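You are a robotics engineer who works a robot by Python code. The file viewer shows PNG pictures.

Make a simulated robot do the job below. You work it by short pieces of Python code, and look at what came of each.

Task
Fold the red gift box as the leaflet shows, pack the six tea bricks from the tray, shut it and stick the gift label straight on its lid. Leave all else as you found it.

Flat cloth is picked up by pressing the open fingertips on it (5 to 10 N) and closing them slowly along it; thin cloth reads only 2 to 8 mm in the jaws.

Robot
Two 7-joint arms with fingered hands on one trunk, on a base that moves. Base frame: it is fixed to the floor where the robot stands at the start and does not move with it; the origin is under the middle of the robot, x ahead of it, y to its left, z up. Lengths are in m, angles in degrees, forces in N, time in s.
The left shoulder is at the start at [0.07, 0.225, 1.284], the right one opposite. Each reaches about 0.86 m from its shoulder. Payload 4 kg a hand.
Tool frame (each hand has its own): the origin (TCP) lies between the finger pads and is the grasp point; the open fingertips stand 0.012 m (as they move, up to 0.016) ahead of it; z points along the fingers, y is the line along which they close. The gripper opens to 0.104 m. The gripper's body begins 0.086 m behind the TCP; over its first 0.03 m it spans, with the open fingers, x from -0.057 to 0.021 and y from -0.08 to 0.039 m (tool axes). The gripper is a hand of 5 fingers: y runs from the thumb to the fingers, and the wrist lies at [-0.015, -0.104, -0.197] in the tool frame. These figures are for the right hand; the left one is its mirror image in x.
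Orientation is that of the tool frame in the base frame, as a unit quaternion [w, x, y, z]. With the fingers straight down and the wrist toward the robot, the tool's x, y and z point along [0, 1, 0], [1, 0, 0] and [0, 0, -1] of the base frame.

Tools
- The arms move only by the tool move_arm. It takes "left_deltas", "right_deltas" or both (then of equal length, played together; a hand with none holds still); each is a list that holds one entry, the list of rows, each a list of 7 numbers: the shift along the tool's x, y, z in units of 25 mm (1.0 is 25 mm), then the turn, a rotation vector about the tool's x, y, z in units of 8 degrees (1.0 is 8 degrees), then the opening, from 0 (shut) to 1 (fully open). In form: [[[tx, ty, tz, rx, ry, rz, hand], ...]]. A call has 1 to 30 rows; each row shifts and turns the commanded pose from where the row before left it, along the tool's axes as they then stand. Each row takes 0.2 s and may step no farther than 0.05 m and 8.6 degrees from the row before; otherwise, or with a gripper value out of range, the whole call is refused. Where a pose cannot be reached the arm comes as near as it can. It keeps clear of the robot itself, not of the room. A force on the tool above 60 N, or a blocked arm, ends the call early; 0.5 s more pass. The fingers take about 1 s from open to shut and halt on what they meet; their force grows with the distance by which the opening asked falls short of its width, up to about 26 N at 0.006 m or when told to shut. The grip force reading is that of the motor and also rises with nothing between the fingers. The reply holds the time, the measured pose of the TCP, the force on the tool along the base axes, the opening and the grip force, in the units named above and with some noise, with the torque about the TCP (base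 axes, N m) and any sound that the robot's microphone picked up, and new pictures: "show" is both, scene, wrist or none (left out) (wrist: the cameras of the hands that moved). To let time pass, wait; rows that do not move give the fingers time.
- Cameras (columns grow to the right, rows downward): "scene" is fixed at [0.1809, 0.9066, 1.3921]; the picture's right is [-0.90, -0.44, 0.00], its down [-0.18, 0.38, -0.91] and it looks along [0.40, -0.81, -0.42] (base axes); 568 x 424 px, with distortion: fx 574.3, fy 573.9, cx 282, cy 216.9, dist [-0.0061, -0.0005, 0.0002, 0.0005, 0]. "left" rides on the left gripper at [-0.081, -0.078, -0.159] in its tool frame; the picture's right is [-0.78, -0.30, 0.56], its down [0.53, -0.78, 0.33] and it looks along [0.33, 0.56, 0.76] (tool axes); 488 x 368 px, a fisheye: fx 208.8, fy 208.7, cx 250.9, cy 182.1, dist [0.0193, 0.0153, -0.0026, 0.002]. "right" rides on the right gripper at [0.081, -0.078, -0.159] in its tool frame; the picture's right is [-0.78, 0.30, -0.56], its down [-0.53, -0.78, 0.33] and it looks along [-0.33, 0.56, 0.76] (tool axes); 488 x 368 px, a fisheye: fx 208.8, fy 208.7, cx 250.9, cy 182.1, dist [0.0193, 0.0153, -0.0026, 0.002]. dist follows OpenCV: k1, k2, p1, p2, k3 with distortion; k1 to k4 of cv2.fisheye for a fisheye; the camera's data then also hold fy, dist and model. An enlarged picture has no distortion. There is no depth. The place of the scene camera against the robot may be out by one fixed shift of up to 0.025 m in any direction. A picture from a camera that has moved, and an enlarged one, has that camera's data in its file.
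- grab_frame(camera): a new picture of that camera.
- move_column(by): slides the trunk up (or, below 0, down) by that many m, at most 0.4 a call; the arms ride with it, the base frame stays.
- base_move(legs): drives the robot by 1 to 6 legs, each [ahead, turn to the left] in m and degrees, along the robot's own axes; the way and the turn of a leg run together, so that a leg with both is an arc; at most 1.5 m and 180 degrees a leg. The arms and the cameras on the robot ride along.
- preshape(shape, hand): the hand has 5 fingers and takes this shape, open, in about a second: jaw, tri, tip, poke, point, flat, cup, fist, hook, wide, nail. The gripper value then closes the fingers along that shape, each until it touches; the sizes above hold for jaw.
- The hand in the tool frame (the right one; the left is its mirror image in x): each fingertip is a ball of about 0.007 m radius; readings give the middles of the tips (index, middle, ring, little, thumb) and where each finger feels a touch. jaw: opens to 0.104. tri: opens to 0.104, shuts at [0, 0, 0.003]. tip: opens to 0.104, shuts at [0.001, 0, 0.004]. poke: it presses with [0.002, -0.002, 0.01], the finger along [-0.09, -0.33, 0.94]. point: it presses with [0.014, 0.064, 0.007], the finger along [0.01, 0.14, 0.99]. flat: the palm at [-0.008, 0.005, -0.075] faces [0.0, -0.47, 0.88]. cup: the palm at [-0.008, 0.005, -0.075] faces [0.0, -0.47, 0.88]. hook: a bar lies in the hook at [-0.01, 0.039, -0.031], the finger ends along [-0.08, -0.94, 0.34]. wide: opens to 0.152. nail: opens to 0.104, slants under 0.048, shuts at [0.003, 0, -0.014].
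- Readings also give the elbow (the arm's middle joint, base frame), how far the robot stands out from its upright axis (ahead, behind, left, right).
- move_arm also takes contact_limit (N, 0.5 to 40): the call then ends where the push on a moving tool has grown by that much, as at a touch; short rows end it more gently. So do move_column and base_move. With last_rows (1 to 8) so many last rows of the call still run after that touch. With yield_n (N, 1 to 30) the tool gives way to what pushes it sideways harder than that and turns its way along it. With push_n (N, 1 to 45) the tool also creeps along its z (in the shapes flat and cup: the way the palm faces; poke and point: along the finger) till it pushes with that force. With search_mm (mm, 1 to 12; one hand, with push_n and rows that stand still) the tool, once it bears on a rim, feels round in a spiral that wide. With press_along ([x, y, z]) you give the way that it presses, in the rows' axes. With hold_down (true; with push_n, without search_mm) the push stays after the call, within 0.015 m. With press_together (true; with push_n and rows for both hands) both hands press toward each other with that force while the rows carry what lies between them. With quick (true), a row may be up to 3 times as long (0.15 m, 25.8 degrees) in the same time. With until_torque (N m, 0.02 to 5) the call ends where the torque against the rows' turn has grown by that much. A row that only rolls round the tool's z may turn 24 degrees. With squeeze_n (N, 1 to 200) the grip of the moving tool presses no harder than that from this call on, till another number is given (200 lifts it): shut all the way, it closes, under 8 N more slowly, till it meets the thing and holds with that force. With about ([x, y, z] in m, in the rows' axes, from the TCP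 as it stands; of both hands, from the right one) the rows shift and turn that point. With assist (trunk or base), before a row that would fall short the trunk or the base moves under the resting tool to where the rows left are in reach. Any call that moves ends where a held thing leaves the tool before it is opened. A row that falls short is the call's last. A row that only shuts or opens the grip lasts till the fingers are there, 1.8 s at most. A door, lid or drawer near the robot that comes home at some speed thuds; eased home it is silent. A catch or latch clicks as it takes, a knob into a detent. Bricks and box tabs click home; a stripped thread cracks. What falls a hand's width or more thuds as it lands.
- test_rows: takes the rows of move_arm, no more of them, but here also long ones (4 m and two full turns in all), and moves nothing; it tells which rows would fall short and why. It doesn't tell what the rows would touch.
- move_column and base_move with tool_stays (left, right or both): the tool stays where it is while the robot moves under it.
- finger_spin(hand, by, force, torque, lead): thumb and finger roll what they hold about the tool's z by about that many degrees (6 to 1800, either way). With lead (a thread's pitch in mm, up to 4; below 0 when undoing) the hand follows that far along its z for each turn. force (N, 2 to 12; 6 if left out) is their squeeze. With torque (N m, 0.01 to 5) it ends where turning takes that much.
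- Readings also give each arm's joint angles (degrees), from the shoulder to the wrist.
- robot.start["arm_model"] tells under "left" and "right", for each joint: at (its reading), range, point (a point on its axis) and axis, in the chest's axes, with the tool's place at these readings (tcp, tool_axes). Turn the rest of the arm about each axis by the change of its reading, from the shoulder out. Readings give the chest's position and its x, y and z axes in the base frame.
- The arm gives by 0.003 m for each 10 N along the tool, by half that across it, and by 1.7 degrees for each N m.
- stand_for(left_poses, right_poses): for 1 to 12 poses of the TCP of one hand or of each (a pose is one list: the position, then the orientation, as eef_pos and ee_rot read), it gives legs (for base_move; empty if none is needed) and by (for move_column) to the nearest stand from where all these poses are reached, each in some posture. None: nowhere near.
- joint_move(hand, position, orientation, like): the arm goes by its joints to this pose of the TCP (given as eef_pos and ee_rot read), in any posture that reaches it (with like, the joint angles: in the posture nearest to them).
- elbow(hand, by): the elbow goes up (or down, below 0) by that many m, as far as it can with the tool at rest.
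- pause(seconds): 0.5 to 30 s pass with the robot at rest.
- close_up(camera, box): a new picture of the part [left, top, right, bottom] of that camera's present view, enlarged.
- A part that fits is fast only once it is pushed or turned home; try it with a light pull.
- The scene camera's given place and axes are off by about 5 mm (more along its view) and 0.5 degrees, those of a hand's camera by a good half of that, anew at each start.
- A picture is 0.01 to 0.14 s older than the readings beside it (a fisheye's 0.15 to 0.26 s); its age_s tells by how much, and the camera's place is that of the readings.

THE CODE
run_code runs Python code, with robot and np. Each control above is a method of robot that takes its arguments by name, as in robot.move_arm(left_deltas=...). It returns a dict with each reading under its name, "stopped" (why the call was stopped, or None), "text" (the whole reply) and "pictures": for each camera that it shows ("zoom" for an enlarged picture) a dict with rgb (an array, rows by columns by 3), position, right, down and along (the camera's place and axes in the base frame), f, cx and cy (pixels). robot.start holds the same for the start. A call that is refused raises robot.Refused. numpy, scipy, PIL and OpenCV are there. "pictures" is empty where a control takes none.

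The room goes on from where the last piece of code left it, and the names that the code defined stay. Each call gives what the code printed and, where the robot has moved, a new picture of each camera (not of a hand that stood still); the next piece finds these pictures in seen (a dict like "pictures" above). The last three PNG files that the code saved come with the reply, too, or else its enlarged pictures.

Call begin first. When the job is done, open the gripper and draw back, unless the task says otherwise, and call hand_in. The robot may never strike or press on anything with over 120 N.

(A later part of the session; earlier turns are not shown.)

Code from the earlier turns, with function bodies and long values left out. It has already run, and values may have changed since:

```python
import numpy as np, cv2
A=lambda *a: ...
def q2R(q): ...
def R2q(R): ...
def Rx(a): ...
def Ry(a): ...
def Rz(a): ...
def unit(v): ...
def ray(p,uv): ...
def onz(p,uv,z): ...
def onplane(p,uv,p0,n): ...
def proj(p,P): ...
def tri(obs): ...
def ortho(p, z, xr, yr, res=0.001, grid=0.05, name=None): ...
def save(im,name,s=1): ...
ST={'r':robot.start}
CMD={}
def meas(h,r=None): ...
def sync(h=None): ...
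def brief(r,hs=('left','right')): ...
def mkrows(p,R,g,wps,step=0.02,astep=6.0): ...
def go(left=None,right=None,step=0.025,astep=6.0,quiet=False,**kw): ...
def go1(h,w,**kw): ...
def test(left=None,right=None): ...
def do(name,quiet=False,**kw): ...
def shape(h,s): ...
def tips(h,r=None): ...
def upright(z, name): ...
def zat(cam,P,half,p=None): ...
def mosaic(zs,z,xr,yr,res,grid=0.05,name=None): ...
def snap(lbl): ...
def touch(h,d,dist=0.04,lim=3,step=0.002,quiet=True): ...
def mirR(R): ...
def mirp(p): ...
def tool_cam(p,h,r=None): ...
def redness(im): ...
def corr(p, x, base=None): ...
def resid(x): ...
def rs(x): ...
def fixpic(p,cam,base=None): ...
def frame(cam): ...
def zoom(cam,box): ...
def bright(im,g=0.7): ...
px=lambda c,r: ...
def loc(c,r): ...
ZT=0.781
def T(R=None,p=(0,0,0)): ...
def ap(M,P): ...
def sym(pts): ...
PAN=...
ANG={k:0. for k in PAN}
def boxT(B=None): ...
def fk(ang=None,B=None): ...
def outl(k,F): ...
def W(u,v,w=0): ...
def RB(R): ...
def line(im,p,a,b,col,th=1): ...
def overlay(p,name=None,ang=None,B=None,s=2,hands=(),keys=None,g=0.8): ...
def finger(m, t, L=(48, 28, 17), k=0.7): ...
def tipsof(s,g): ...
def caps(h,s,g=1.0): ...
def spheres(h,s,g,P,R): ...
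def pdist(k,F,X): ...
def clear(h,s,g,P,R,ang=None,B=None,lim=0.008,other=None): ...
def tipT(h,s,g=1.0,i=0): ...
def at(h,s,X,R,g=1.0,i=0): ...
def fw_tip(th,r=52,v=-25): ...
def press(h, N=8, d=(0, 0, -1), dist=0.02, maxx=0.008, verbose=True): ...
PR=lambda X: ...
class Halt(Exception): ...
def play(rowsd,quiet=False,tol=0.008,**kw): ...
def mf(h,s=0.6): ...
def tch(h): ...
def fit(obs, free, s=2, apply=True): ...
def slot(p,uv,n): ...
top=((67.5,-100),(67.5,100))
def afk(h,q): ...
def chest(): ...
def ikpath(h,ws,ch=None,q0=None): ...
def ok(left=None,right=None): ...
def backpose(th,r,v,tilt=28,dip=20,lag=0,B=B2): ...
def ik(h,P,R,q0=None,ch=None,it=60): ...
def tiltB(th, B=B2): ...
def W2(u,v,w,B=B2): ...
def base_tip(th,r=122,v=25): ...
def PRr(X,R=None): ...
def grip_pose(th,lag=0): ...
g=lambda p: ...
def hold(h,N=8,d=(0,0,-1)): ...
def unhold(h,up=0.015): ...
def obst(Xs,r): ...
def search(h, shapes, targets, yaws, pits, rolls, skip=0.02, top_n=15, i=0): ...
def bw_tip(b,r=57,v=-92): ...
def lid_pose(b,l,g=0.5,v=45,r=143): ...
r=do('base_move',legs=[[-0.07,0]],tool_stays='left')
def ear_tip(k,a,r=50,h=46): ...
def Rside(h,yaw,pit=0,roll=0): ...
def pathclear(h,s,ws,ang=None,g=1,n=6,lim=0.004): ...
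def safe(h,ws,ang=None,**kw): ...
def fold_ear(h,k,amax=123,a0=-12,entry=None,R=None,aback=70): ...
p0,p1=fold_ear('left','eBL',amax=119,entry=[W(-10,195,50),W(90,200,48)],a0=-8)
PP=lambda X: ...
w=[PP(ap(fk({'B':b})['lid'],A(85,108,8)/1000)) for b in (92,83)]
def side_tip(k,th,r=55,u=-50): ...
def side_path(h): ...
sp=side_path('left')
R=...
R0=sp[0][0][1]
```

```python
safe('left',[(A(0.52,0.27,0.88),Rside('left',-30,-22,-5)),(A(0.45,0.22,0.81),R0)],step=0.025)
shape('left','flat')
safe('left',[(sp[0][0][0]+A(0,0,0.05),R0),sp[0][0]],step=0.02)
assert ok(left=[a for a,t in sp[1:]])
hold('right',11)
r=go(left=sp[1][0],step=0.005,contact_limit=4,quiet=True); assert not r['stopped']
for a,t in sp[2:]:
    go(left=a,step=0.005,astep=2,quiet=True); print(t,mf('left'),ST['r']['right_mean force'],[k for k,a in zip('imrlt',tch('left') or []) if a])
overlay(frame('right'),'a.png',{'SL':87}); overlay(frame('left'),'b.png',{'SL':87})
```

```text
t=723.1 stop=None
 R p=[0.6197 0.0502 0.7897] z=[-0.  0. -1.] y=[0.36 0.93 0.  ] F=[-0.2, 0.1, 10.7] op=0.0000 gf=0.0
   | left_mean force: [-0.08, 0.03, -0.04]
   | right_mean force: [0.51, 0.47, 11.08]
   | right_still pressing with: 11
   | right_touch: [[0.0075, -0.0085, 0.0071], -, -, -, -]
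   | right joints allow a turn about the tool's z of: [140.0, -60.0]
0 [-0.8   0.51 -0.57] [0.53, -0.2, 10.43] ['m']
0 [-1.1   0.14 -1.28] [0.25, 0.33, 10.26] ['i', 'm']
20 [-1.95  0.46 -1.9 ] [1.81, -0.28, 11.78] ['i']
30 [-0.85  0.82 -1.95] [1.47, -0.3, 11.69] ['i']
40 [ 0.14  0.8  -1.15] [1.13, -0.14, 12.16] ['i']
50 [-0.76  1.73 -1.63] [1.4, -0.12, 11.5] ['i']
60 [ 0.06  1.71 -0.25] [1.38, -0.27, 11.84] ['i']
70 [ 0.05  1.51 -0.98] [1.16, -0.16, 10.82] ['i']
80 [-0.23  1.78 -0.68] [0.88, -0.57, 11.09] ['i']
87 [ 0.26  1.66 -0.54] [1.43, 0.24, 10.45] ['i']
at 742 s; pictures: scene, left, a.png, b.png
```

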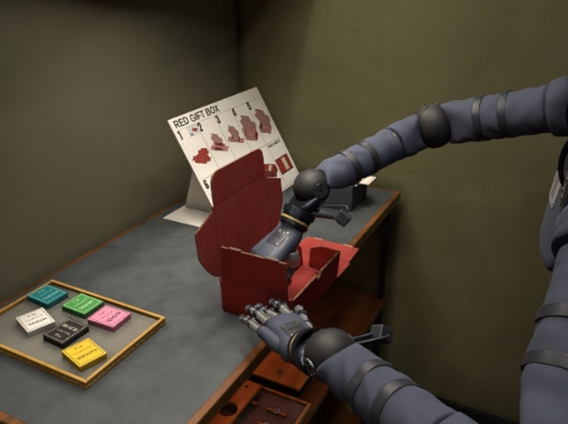

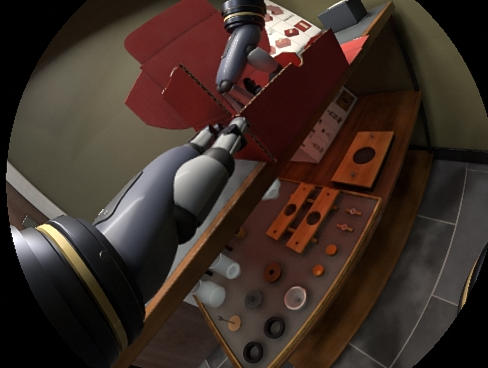

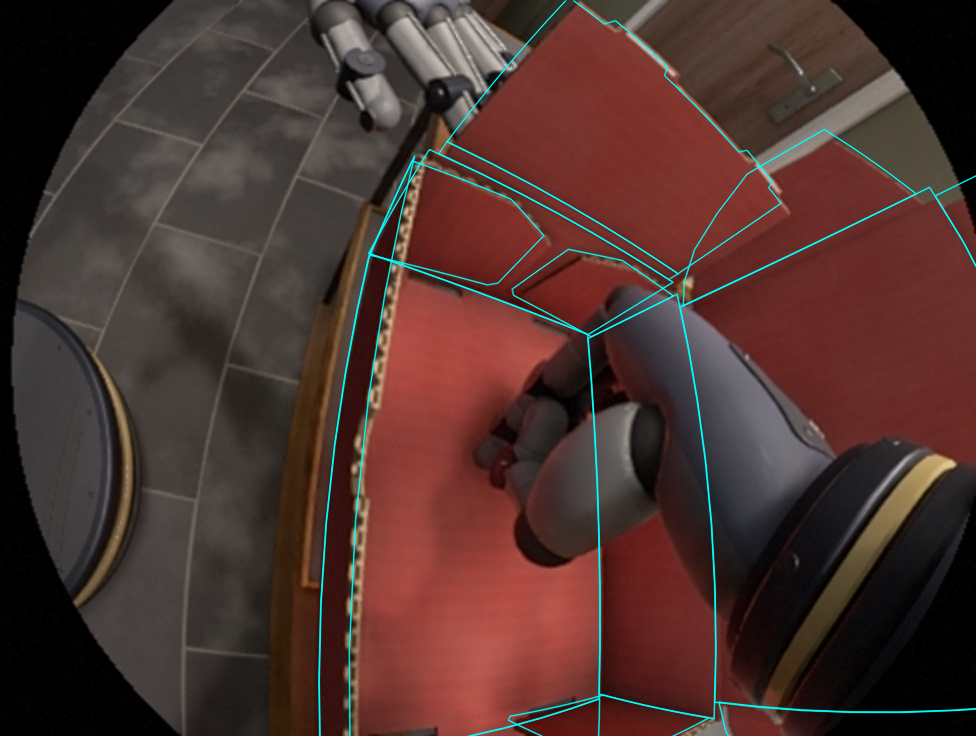

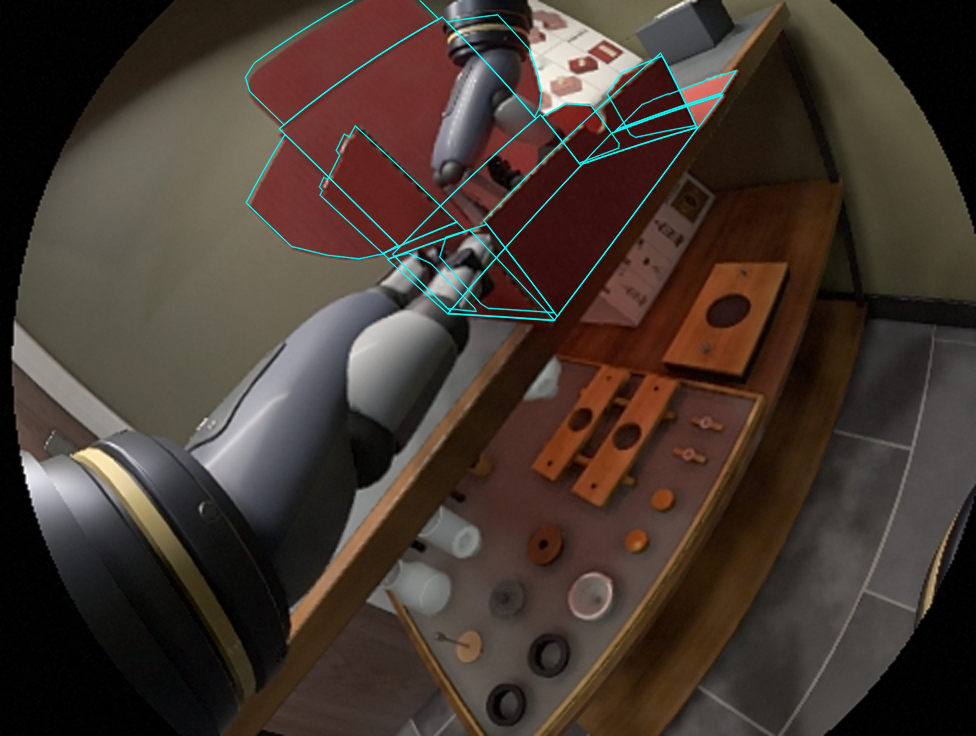

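```python
R=CMD['left'][1]
for th in (91,95):
    go(left=(at('left','flat',side_tip('SL',th,55,-40),R,i=0),R),step=0.003,quiet=True); print(th,mf('left'))
go(left=[(at('left','flat',side_tip('SL',th,55,-40),R,i=0),R) for th in (85,75,65,55,45)],step=0.006,quiet=True)
go(left=(CMD['left'][0]+A(-0.05,0.04,0.0),R),step=0.01,quiet=True); do('pause',quiet=True,seconds=0.5)
ANG['SL']=58
overlay(frame('right'),'a.png'); overlay(frame('left'),'b.png')
```

```text
91 [-0.81  2.57 -0.3 ]
95 [-0.6   4.15 -0.34]
at 750 s; pictures: scene, left, a.png, b.png
```

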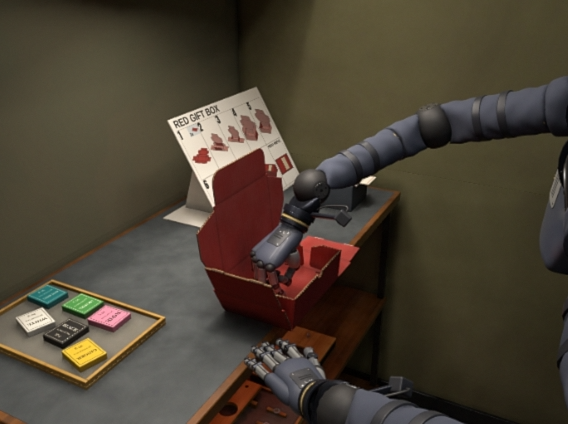

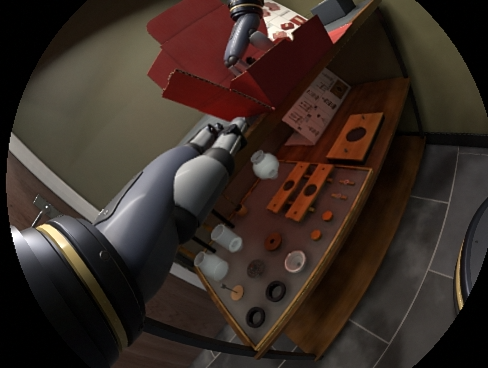

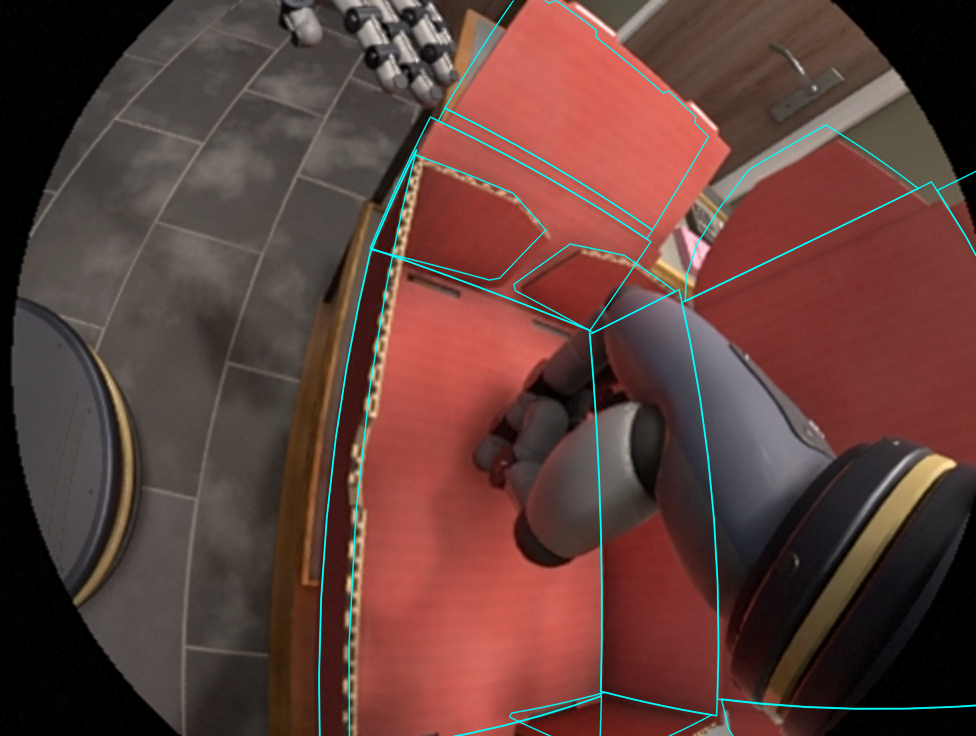

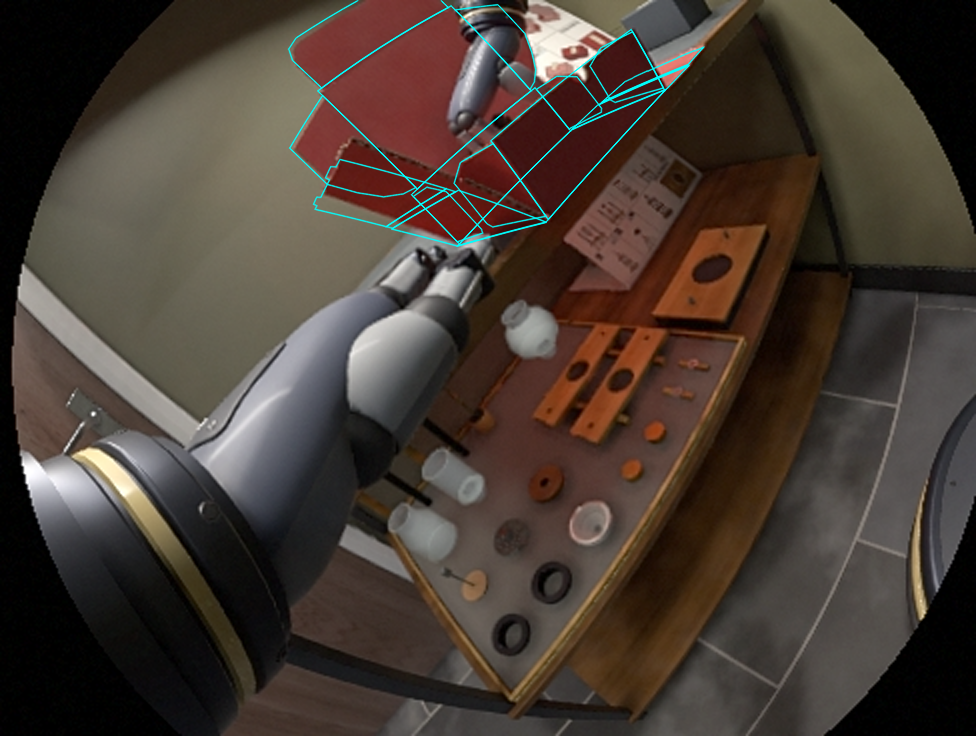

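```python
ANG['SL']=66
def armclear(h,q=None,P=None,R=None,ang=None):
    if P is None: el=A(ST['r'][h+'_elbow']); p,R=meas(h)
    else: q,er,mg,el,wr=ik(h,P,R); p=P
    wr=p+R@A(0.015 if h=='left' else -0.015,-0.104,-0.197); X=np.linspace(wr,el,25); F=fk(ang); r=np.linspace(0.042,0.055,25)
    d={k:round((pdist(k,F,X)-r).min()*1000) for k in PAN}; k=min(d,key=d.get)
    tb=(np.hypot(np.maximum(0,0.57-X[:,0]),np.maximum(0,X[:,2]-ZT))-r).min()
    return k,d[k],'table',round(tb*1000),'obst',round(obst(X,r)*1000),el.round(2)
unhold('right',0.02)
R0r=Rside('right',-8,-24,0)
safe('right',[(CMD['right'][0]+A(0,0,0.08),None),(A(0.54,-0.20,0.90),Rside('right',-30,-10,0)),(A(0.46,-0.18,0.82),R0r)],step=0.025)
shape('right','flat')
RLh=Rside('left',-40); PLh=at('left','poke',W(0,-25,8),RLh); print(armclear('left',P=PLh,R=RLh))
P,R=CMD['left']; safe('left',[(P+A(-0.03,0.0,0.02),R)]); shape('left','poke')
safe('left',[(A(0.50,0.20,0.88),Rside('left',-35,-10)),(A(0.54,0.06,0.90),RLh),(PLh+A(0,0,0.09),RLh),(PLh+A(0,0,0.008),RLh)],step=0.02)
print(armclear('left'))
pL=frame('left'); overlay(pL,'a.png')
```

```text
('IL', 57, 'table', 163, 'obst', 267, array([0.34, 0.3 , 0.94]))
('IL', 62, 'table', 168, 'obst', 273, array([0.34, 0.3 , 0.93]))
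at 766 s; pictures: scene, right, left, a.png
```

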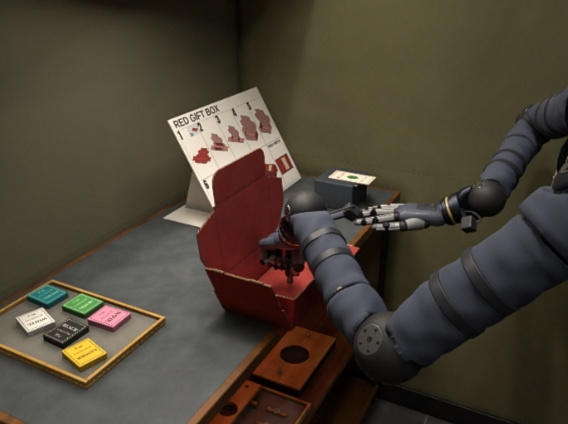

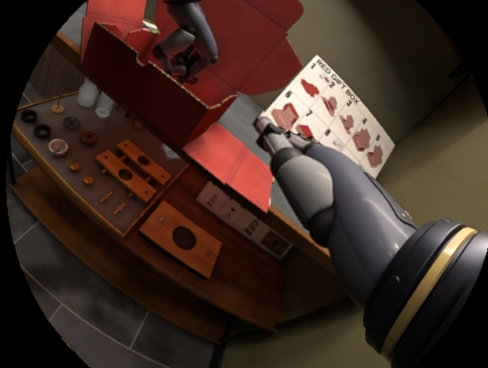

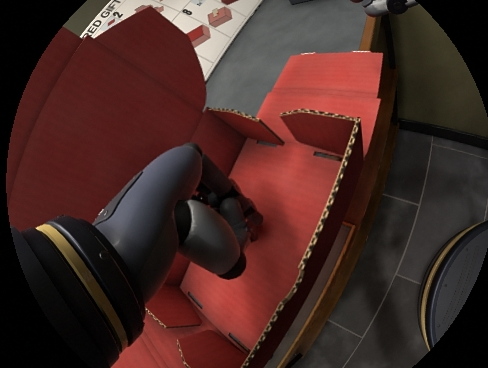

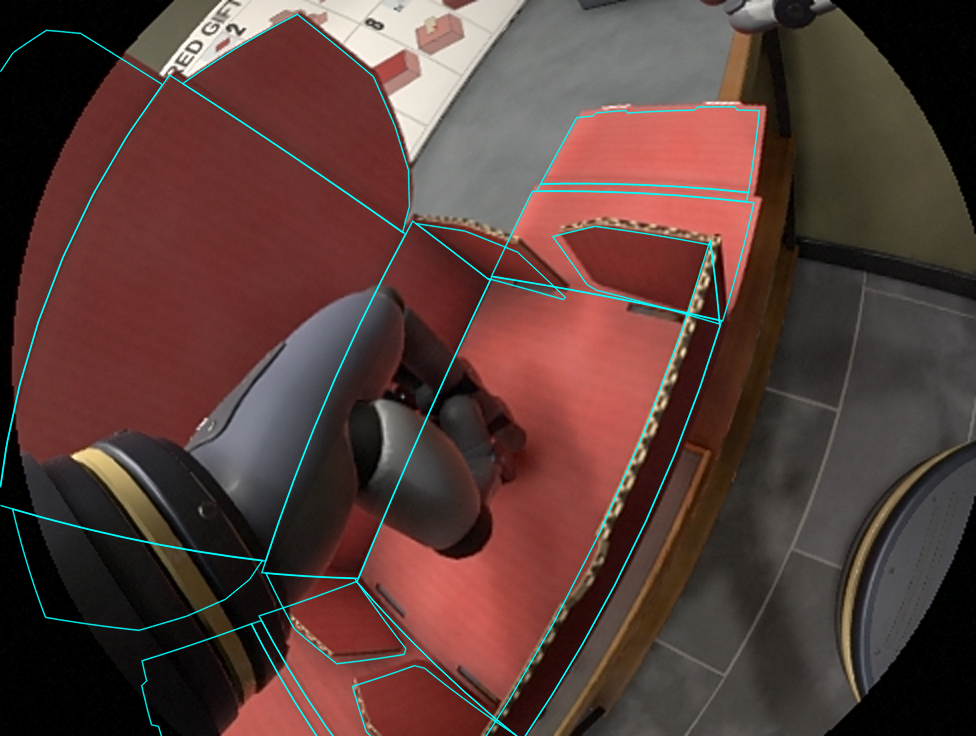

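```python
fit([slot(pL,(391,600),'LB'),slot(pL,(478,685),'LF'),slot(pL,(655,313),'RF'),(pL,(765,106),'IR',(66.4,-65.8,1)),(pL,(581,111),'IR',(66.4,65.8,1)),(pL,(660,420),'F')+top,(pL,(560,234),'eFR',(67,-50)),(pL,(517,240),'eBR',(67,50)),(pL,(300,14),'fR',(59,112))],['x','y','yaw','F','eFR','eBR','B'])
sp=side_path('right')
safe('right',[(sp[0][0][0]+A(0,0,0.06),R0r),sp[0][0]],step=0.02)
assert ok(right=[a for a,t in sp[1:]])
press('left',4,verbose=False); hold('left',9)
r=go(right=sp[1][0],step=0.005,contact_limit=4,quiet=True); assert not r['stopped']
for a,t in sp[2:]:
    go(right=a,step=0.005,astep=2,quiet=True); print(t,mf('right'),ST['r']['left_mean force'],[k for k,a in zip('imrlt',tch('right') or []) if a])
R=CMD['right'][1]
for th in (91,95):
    go(right=(at('right','flat',side_tip('SR',th,55,-40),R,i=0),R),step=0.003,quiet=True); print(th,mf('right'))
overlay(frame('left'),'a.png',{'SR':90}); overlay(frame('right'),'b.png',{'SR':90})
```

```text
fit {'F': 83.8, 'eFR': 90.8, 'eBR': 94.8, 'B': 84.4} [0.6199 0.0201] {'yaw': -1.798} res [-0.4  0.1  0.3  0.1  0.1 -0.4  0.1 -0.   0.5  0.6  0.  -0.8 -0.3  0.   0.  -0.2 -0.2]
table edge at u -47.9925309087772
t=773.8 stop=None
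 L p=[0.6214 0.0003 0.7939] z=[ 0. -0. -1.] y=[ 0.75 -0.66  0.  ] F=[0.6, 0.4, 8.2] op=0.0001 gf=0.2
   | left_mean force: [-0.08, 1.04, 7.39]
   | left_still pressing with: 9
   | left_touch: [[-0.0048, 0.0027, 0.0112], -, -, -, -]
   | right_mean force: [-0.23, 0.1, -0.22]
   | left joints allow a turn about the tool's z of: [90.0, -90.0]
0 [-0.38 -0.47 -1.07] [2.08, -0.6, 8.88] ['m']
0 [-1.27 -0.34 -1.84] [0.92, -0.17, 8.67] ['m']
20 [-0.29 -0.68 -0.95] [1.33, 0.67, 9.29] ['m']
30 [-0.87 -0.73 -2.15] [2.02, 0.13, 8.59] ['i']
40 [-0.16 -1.34 -0.38] [1.68, 0.42, 9.07] ['i']
50 [ 0.15 -0.64 -1.37] [1.13, 0.37, 8.99] ['i']
60 [-0.3  -1.99 -0.79] [0.69, 0.45, 8.52] ['i']
70 [ 0.52 -1.27 -0.21] [0.28, 1.52, 9.04] ['i']
80 [ 0.07 -1.76 -0.26] [0.59, 0.99, 9.1] ['i']
87 [ 0.16 -0.88 -0.72] [-0.08, 0.97, 9.22] ['i']
91 [-0.61 -2.84  4.8 ]
95 [-1.43 -5.53  8.2 ]
at 796 s; pictures: scene, right, left, a.png, b.png
```

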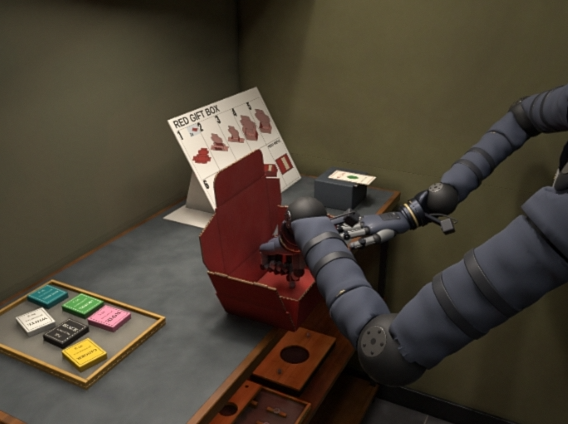

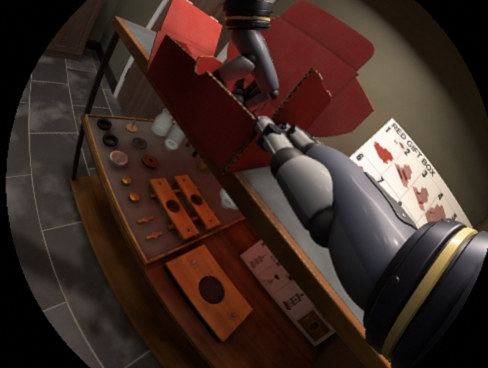

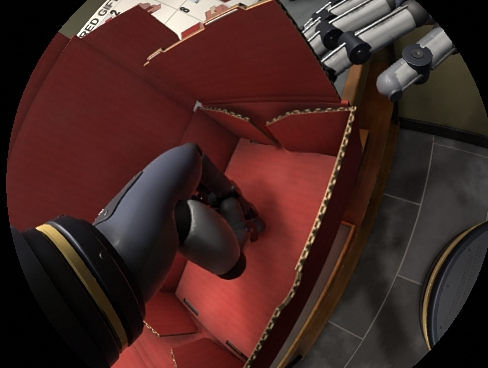

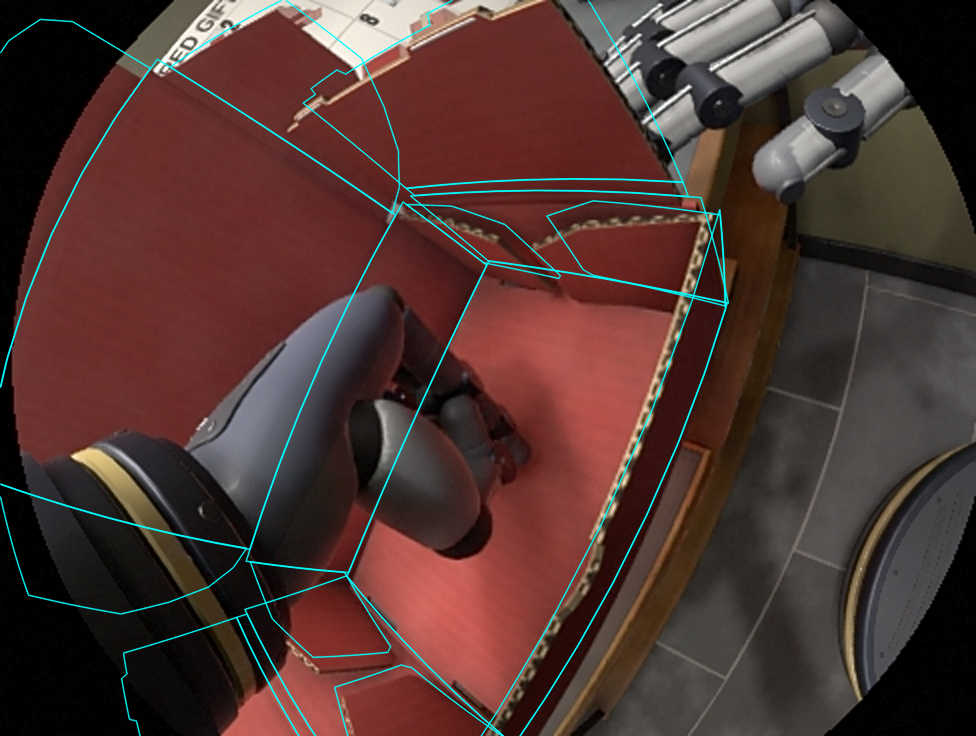

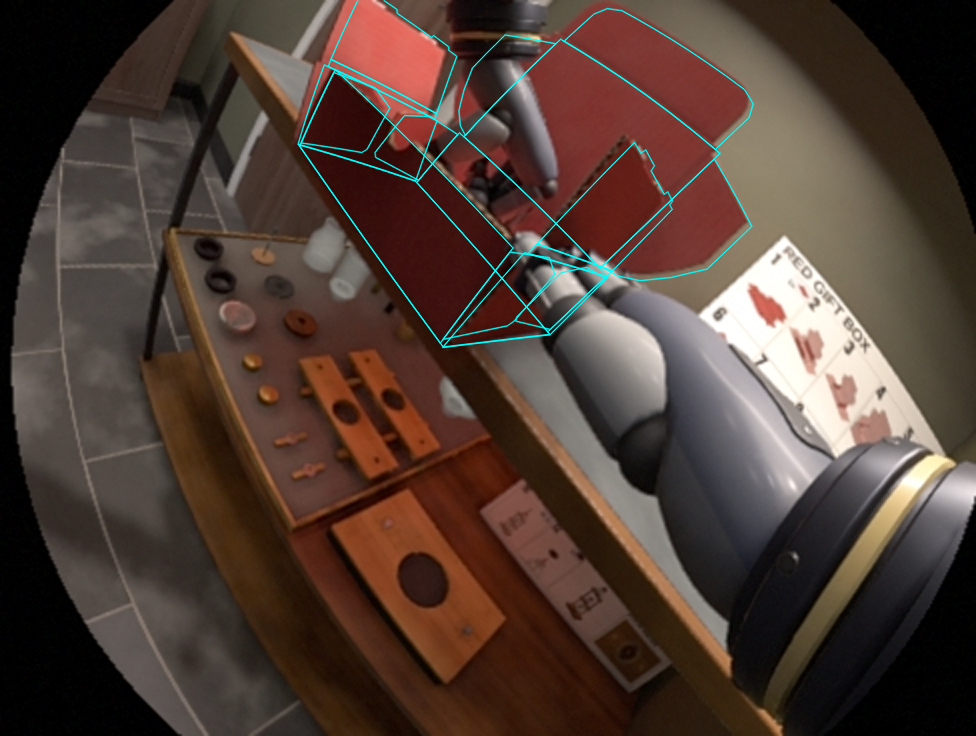

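```python
r=do('pause',seconds=0.6); print(r['right_joint angles'],r['right_elbow'],r['right_torque'],r['right_fingertips'])
for th in (90,85,75):
    go(right=(at('right','flat',side_tip('SR',th,55,-40),R,i=0),R),step=0.003,quiet=True); print(th,mf('right'),tch('right'))
go(right=[(at('right','flat',side_tip('SR',th,55,-40),R,i=0),R) for th in (65,55,45)],step=0.006,quiet=True)
go(right=(CMD['right'][0]+A(-0.05,-0.04,0.0),R),step=0.01,quiet=True); unhold('left',0.02); do('pause',quiet=True,seconds=0.5)
ANG['SR']=66; pL=frame('left'); overlay(pL,'a.png')
```

```text
t=796.8 stop=None
 L p=[0.6201 0.0017 0.79  ] z=[ 0. -0. -1.] y=[ 0.75 -0.66  0.  ] F=[-0.1, 2.6, 7.6] op=0.0001 gf=0.0
 R p=[ 0.5219 -0.1463  0.7877] z=[ 0.35  0.26 -0.9 ] y=[0.73 0.53 0.44] F=[-0.2, -5.6, 9.7] op=0.0958 gf=0.0
   | left_mean force: [0.23, 2.35, 8.72]
   | left_still pressing with: 9
   | left_touch: [[-0.0071, -0.0058, 0.0067], -, -, -, -]
   | right_mean force: [-0.78, -5.48, 8.59]
   | right_touch: [[0.0149, 0.1039, -0.0252], -, -, -, -]
[51.3, 61.8, -95.3, 116.9, -25.4, -25.2, 91.7] [0.251, -0.5069, 1.0611] [0.99, -0.58, -0.28] [[0.0104, 0.0966, -0.026], [-0.0116, 0.1064, -0.0196], [-0.033, 0.0982, -0.0242], [-0.0549, 0.0749, -0.0357], [0.0416, 0.0556, -0.0471]]
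90 [ 2.92 -1.27  9.41] [[0.017, 0.105, -0.0251], None, None, None, None]
OFF right [0.0007 0.0012 0.0102] 1.7750003717627652
t=798.9 stop=None
 L p=[0.6207 0.0012 0.7901] z=[ 0. -0. -1.] y=[ 0.75 -0.66  0.  ] F=[1.9, -0.3, 8.9] op=0.0001 gf=0.0
 R p=[ 0.5217 -0.1527  0.7893] z=[ 0.35  0.26 -0.9 ] y=[0.73 0.53 0.43] F=[2.0, -1.9, 10.1] op=0.0000 gf=0.1
   | left_still pressing with: 9
   | left_touch: [[-0.0068, -0.0065, 0.007], -, -, -, -]
   | right_touch: [[0.0171, 0.1038, -0.0246], -, -, -, -]
   | right joints allow a turn about the tool's z of: [140.0, -280.0]
Traceback (most recent call last):
  File "code79", line 3, in <module>
    go(right=(at('right','flat',side_tip('SR',th,55,-40),R,i=0),R),step=0.003,quiet=True); print(th,mf('right'),tch('right'))
    ~~^^^^^^^^^^^^^^^^^^^^^^^^^^^^^^^^^^^^^^^^^^^^^^^^^^^^^^^^^^^^^^^^^^^^^^^^^^^^^^^^^^^
  File "code23", line 9, in play
    print('OFF',h,p-CMD[h][0],a); brief(r); raise Halt(h)
                                            ^^^^^^^^^^^^^
Halt: right
at 799 s; pictures: scene, right
```

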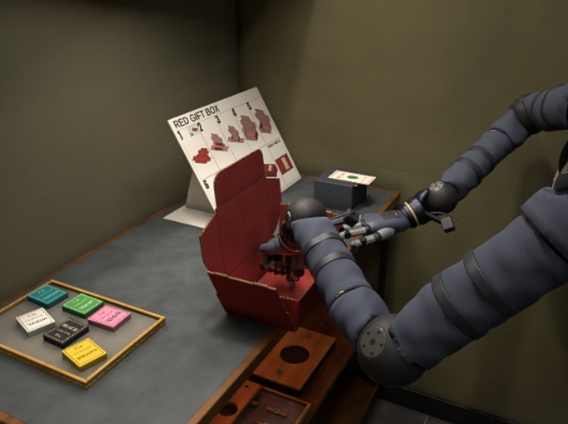

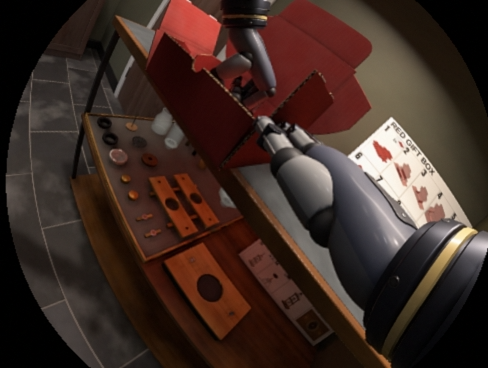

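```python
P,R=CMD['right']; go(right=(P+A(0,-0.002,0.011),R),step=0.003,quiet=True,tol=0.015); print(mf('right'),tch('right'),meas('right')[0]-CMD['right'][0])
P,R=CMD['right']; go(right=(P+A(0,-0.02,0.0),R),step=0.003,quiet=True,tol=0.015); print(mf('right'),tch('right'),meas('right')[0]-CMD['right'][0])
save(bright(zat('left',W(0,-108,60),70)['rgb']),'a.png',2)
```

```text
[ 2.33 -1.21  5.81] [[0.016, 0.1005, -0.0196], None, None, None, None] [ 0.0005 -0.0006  0.0054]
[-0.2  -0.29 -0.2 ] None [-0.0007  0.0009  0.0026]
at 804 s; pictures: scene, right, a.png
```

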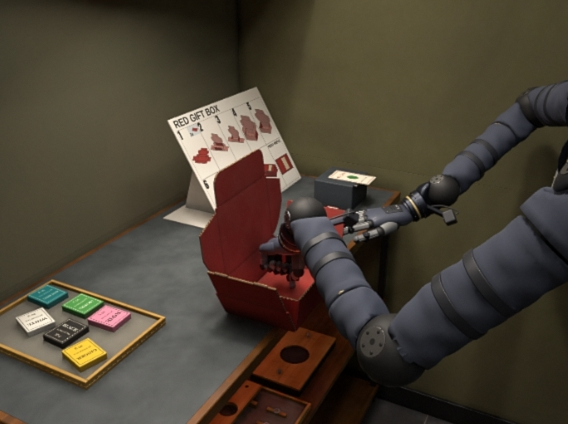

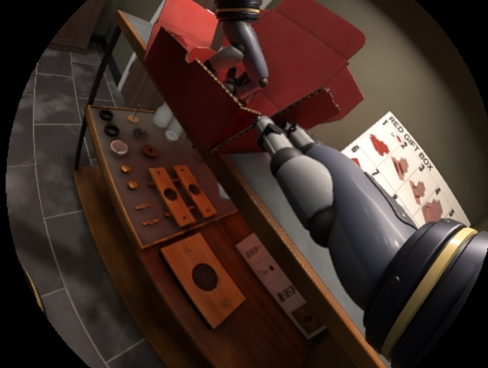

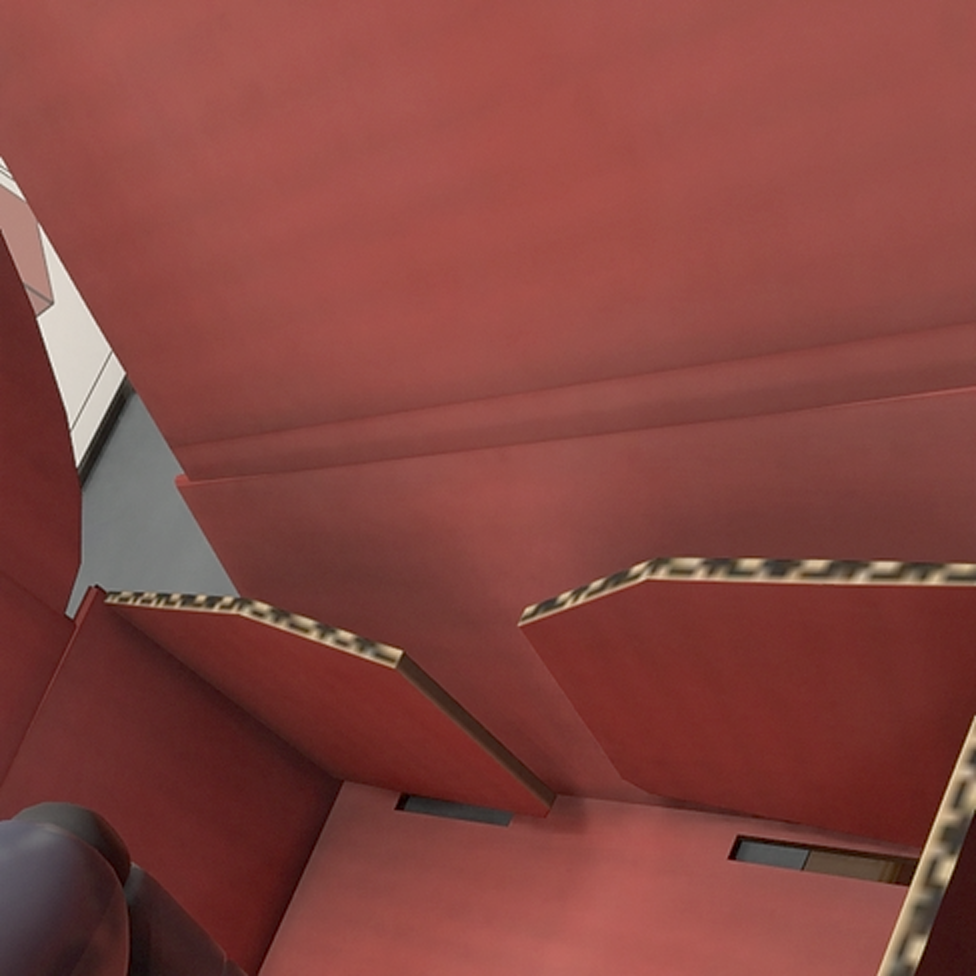

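```python
P,R=CMD['right']; go(right=(P+A(-0.06,-0.03,0.0),R),step=0.01,quiet=True); unhold('left',0.02); do('pause',quiet=True,seconds=0.5)
ANG['SR']=66; pL=frame('left'); overlay(pL,'a.png'); zR=zat('right',W(-70,-130,70),45); overlay(zR,'b.png',g=0.55)
```

```text
at 808 s; pictures: scene, right, left, a.png, b.png
```

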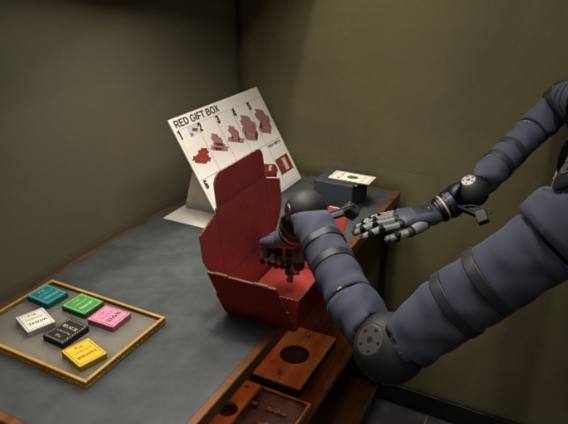

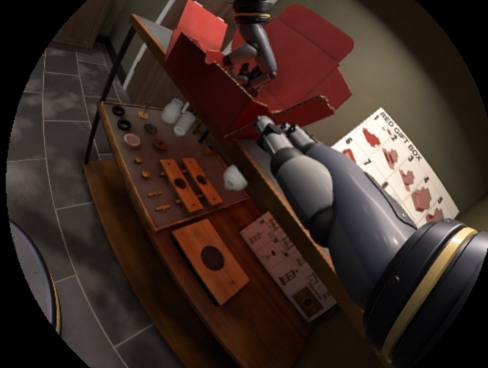

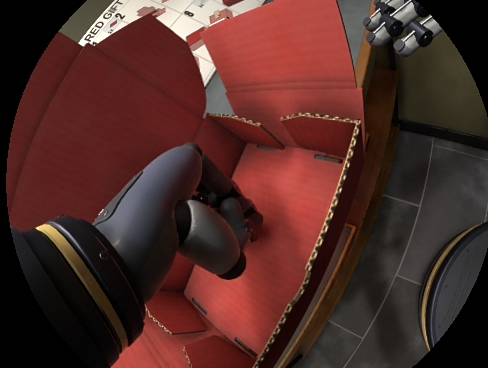

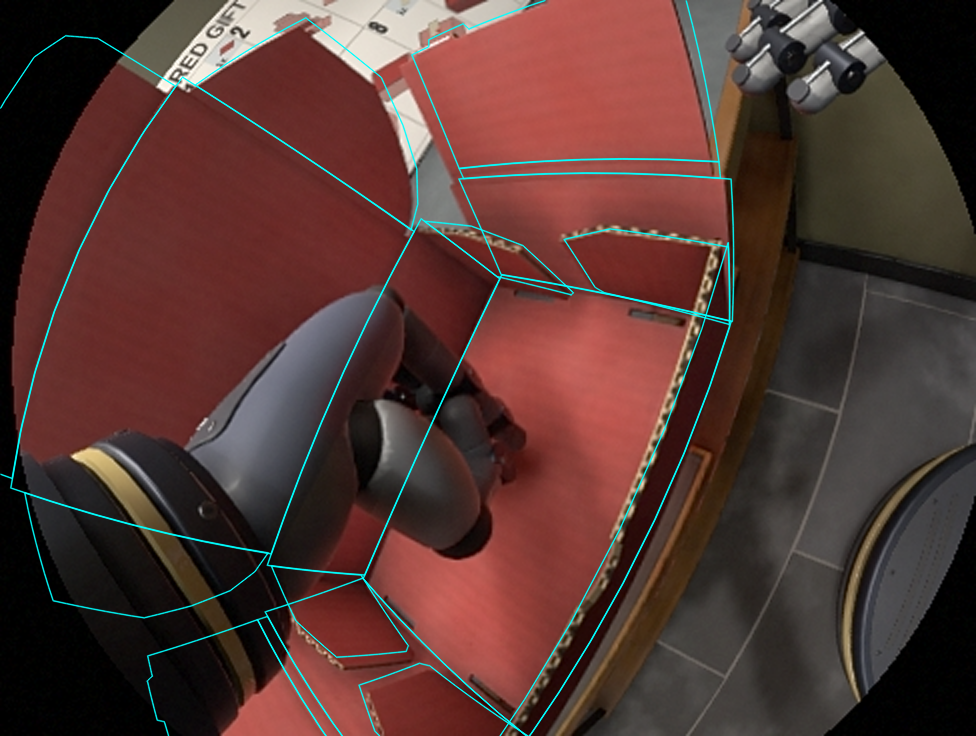

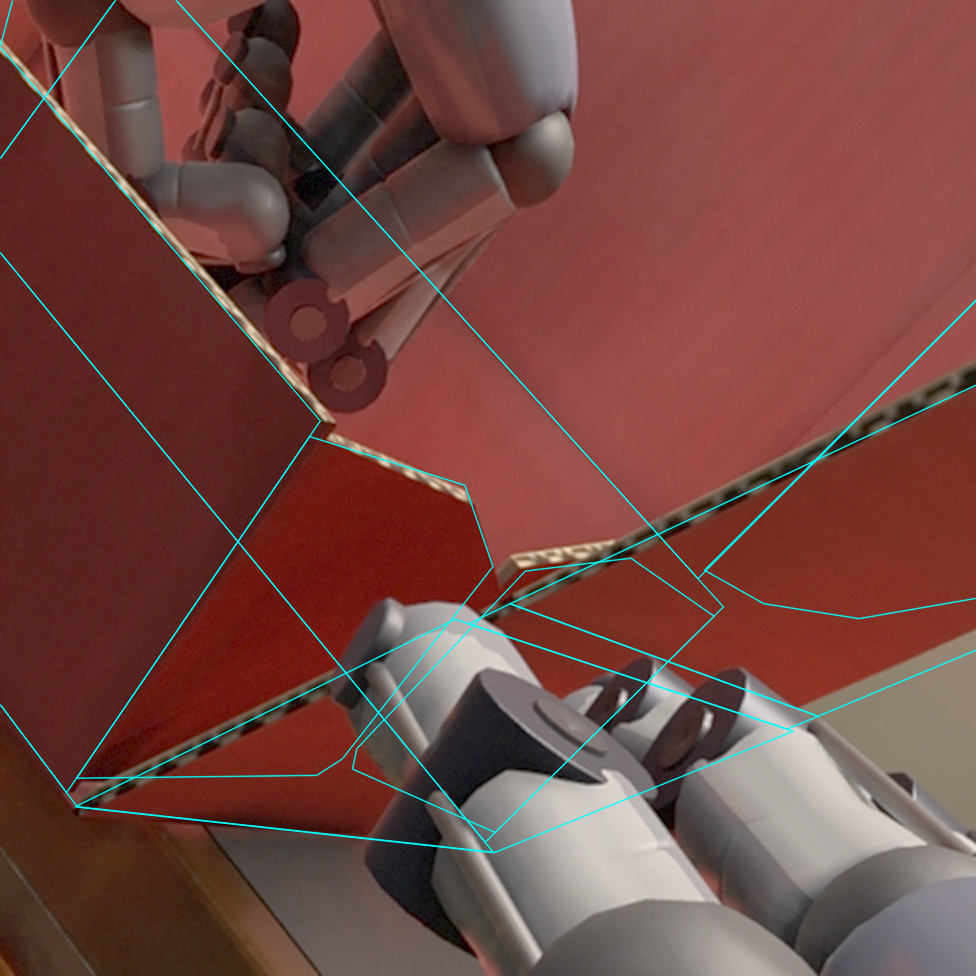

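```python
zL=zat('left',W(0,-105,35),55,pL); overlay(zL,'a.png')
fit([slot(pL,(398,612),'LB'),slot(pL,(492,694),'LF'),slot(pL,(656,317),'RF'),(pL,(660,420),'F')+top,(pL,(560,238),'eFR',(67,-50)),(pL,(519,249),'eBR',(67,50)),(pL,(306,22),'fR',(59,112)),(pL,(451,183),'SR',(68,72.5)),(pL,(343,666),'eBL',(67,-50))],['x','y','yaw','F','eFR','eBR','B','SR','eBL'])
def ear_in(k,a,r=48,h=50):
    F=fk({k:a})[k]; s=np.sign(PAN[k][3][3][1]); return ap(F,A(r,s*h,8)/1000)
search('left',[('poke',1),('point',1)],[(ear_in('eBR',a),{'eBR':a}) for a in (97,83)],(-20,-40,-60),(0,-15,-30),(-10,0,10),top_n=6,skip=0.022);
```

```text
fit {'F': 86.0, 'eFR': 89.0, 'eBR': 95.6, 'B': 85.1, 'SR': 67.0, 'eBL': 86.1} [0.6179 0.0209] {'yaw': 0.066} res [ 0.2 -1.  -0.7 -0.6  0.4 -0.6 -0.   0.3  0.1  0.8  0.4 -2.6  0.6  0.4  0.6  0.4  0.2]
(13, 'IL-wrist', 'point', -60, -30, 10, [0.52, 0.12, 0.93])
(11, 'F-t0', 'point', -20, -15, -10, [0.47, 0.05, 0.98])
(11, 'eBR-i1', 'point', -40, -15, -10, [0.53, 0.1, 0.98])
(11, 'eBR-i1', 'point', -60, -15, 0, [0.56, 0.11, 0.98])
(10, 'eBR-i1', 'point', -40, -15, 0, [0.5, 0.07, 0.98])
(10, 'eBR-i1', 'point', -60, -15, 10, [0.53, 0.1, 0.99])
at 808 s; pictures: a.png
```

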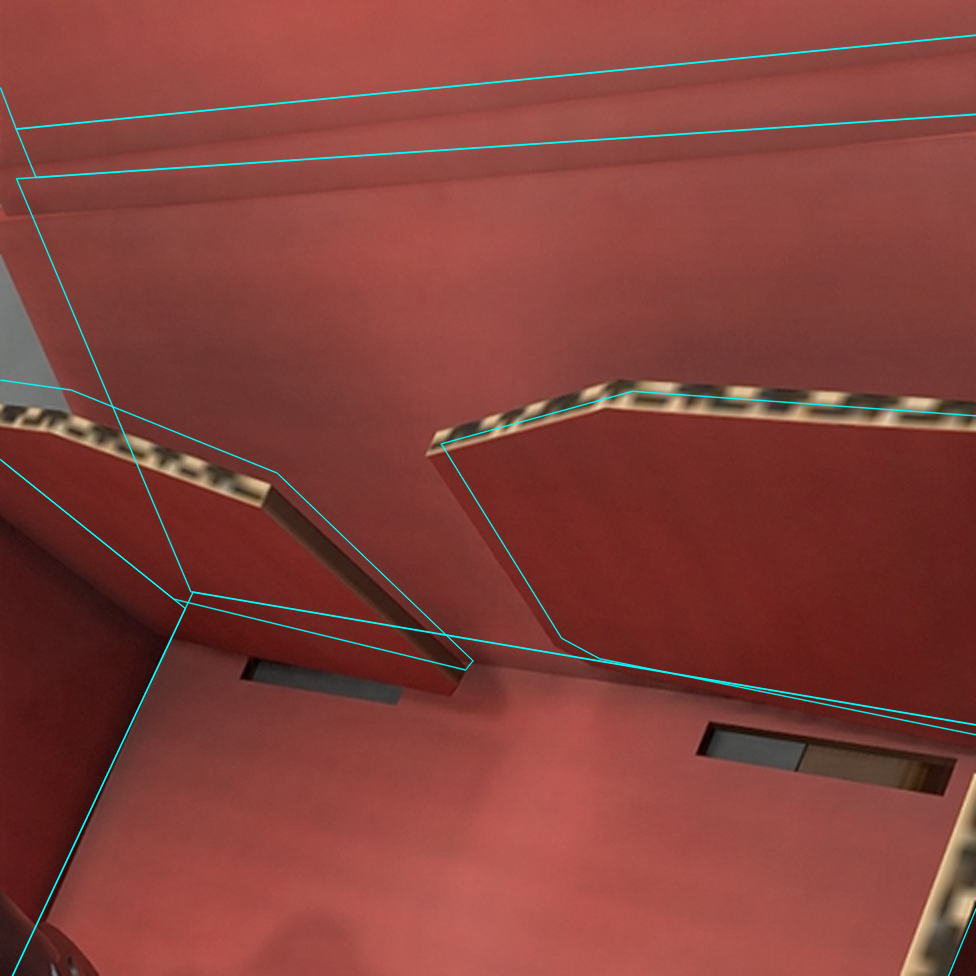

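```python
safe('left',[(CMD['left'][0]+A(0,0,0.08),None)]); shape('left','point')
Rn=Rside('left',-45,-12,-5); PP=lambda X:(at('left','point',X,Rn),Rn)
safe('left',[PP(ear_in('eBR',110)+A(0,0,0.05)),PP(ear_in('eBR',108))],step=0.02)
go(left=[PP(ear_in('eBR',a)) for a in (96,88,82)],step=0.003,quiet=True); print(mf('left'))
go(left=[PP(ear_in('eBR',108)),PP(W(5,20,70))],step=0.008,quiet=True); do('pause',quiet=True,seconds=0.5)
ANG['eBR']=88
pL=frame('left'); zL=zat('left',W(0,-105,35),55,pL); overlay(zL,'a.png'); overlay(pL,'b.png')
```

```text
[-0.05 -0.24  0.08]
at 820 s; pictures: scene, left, a.png, b.png
```

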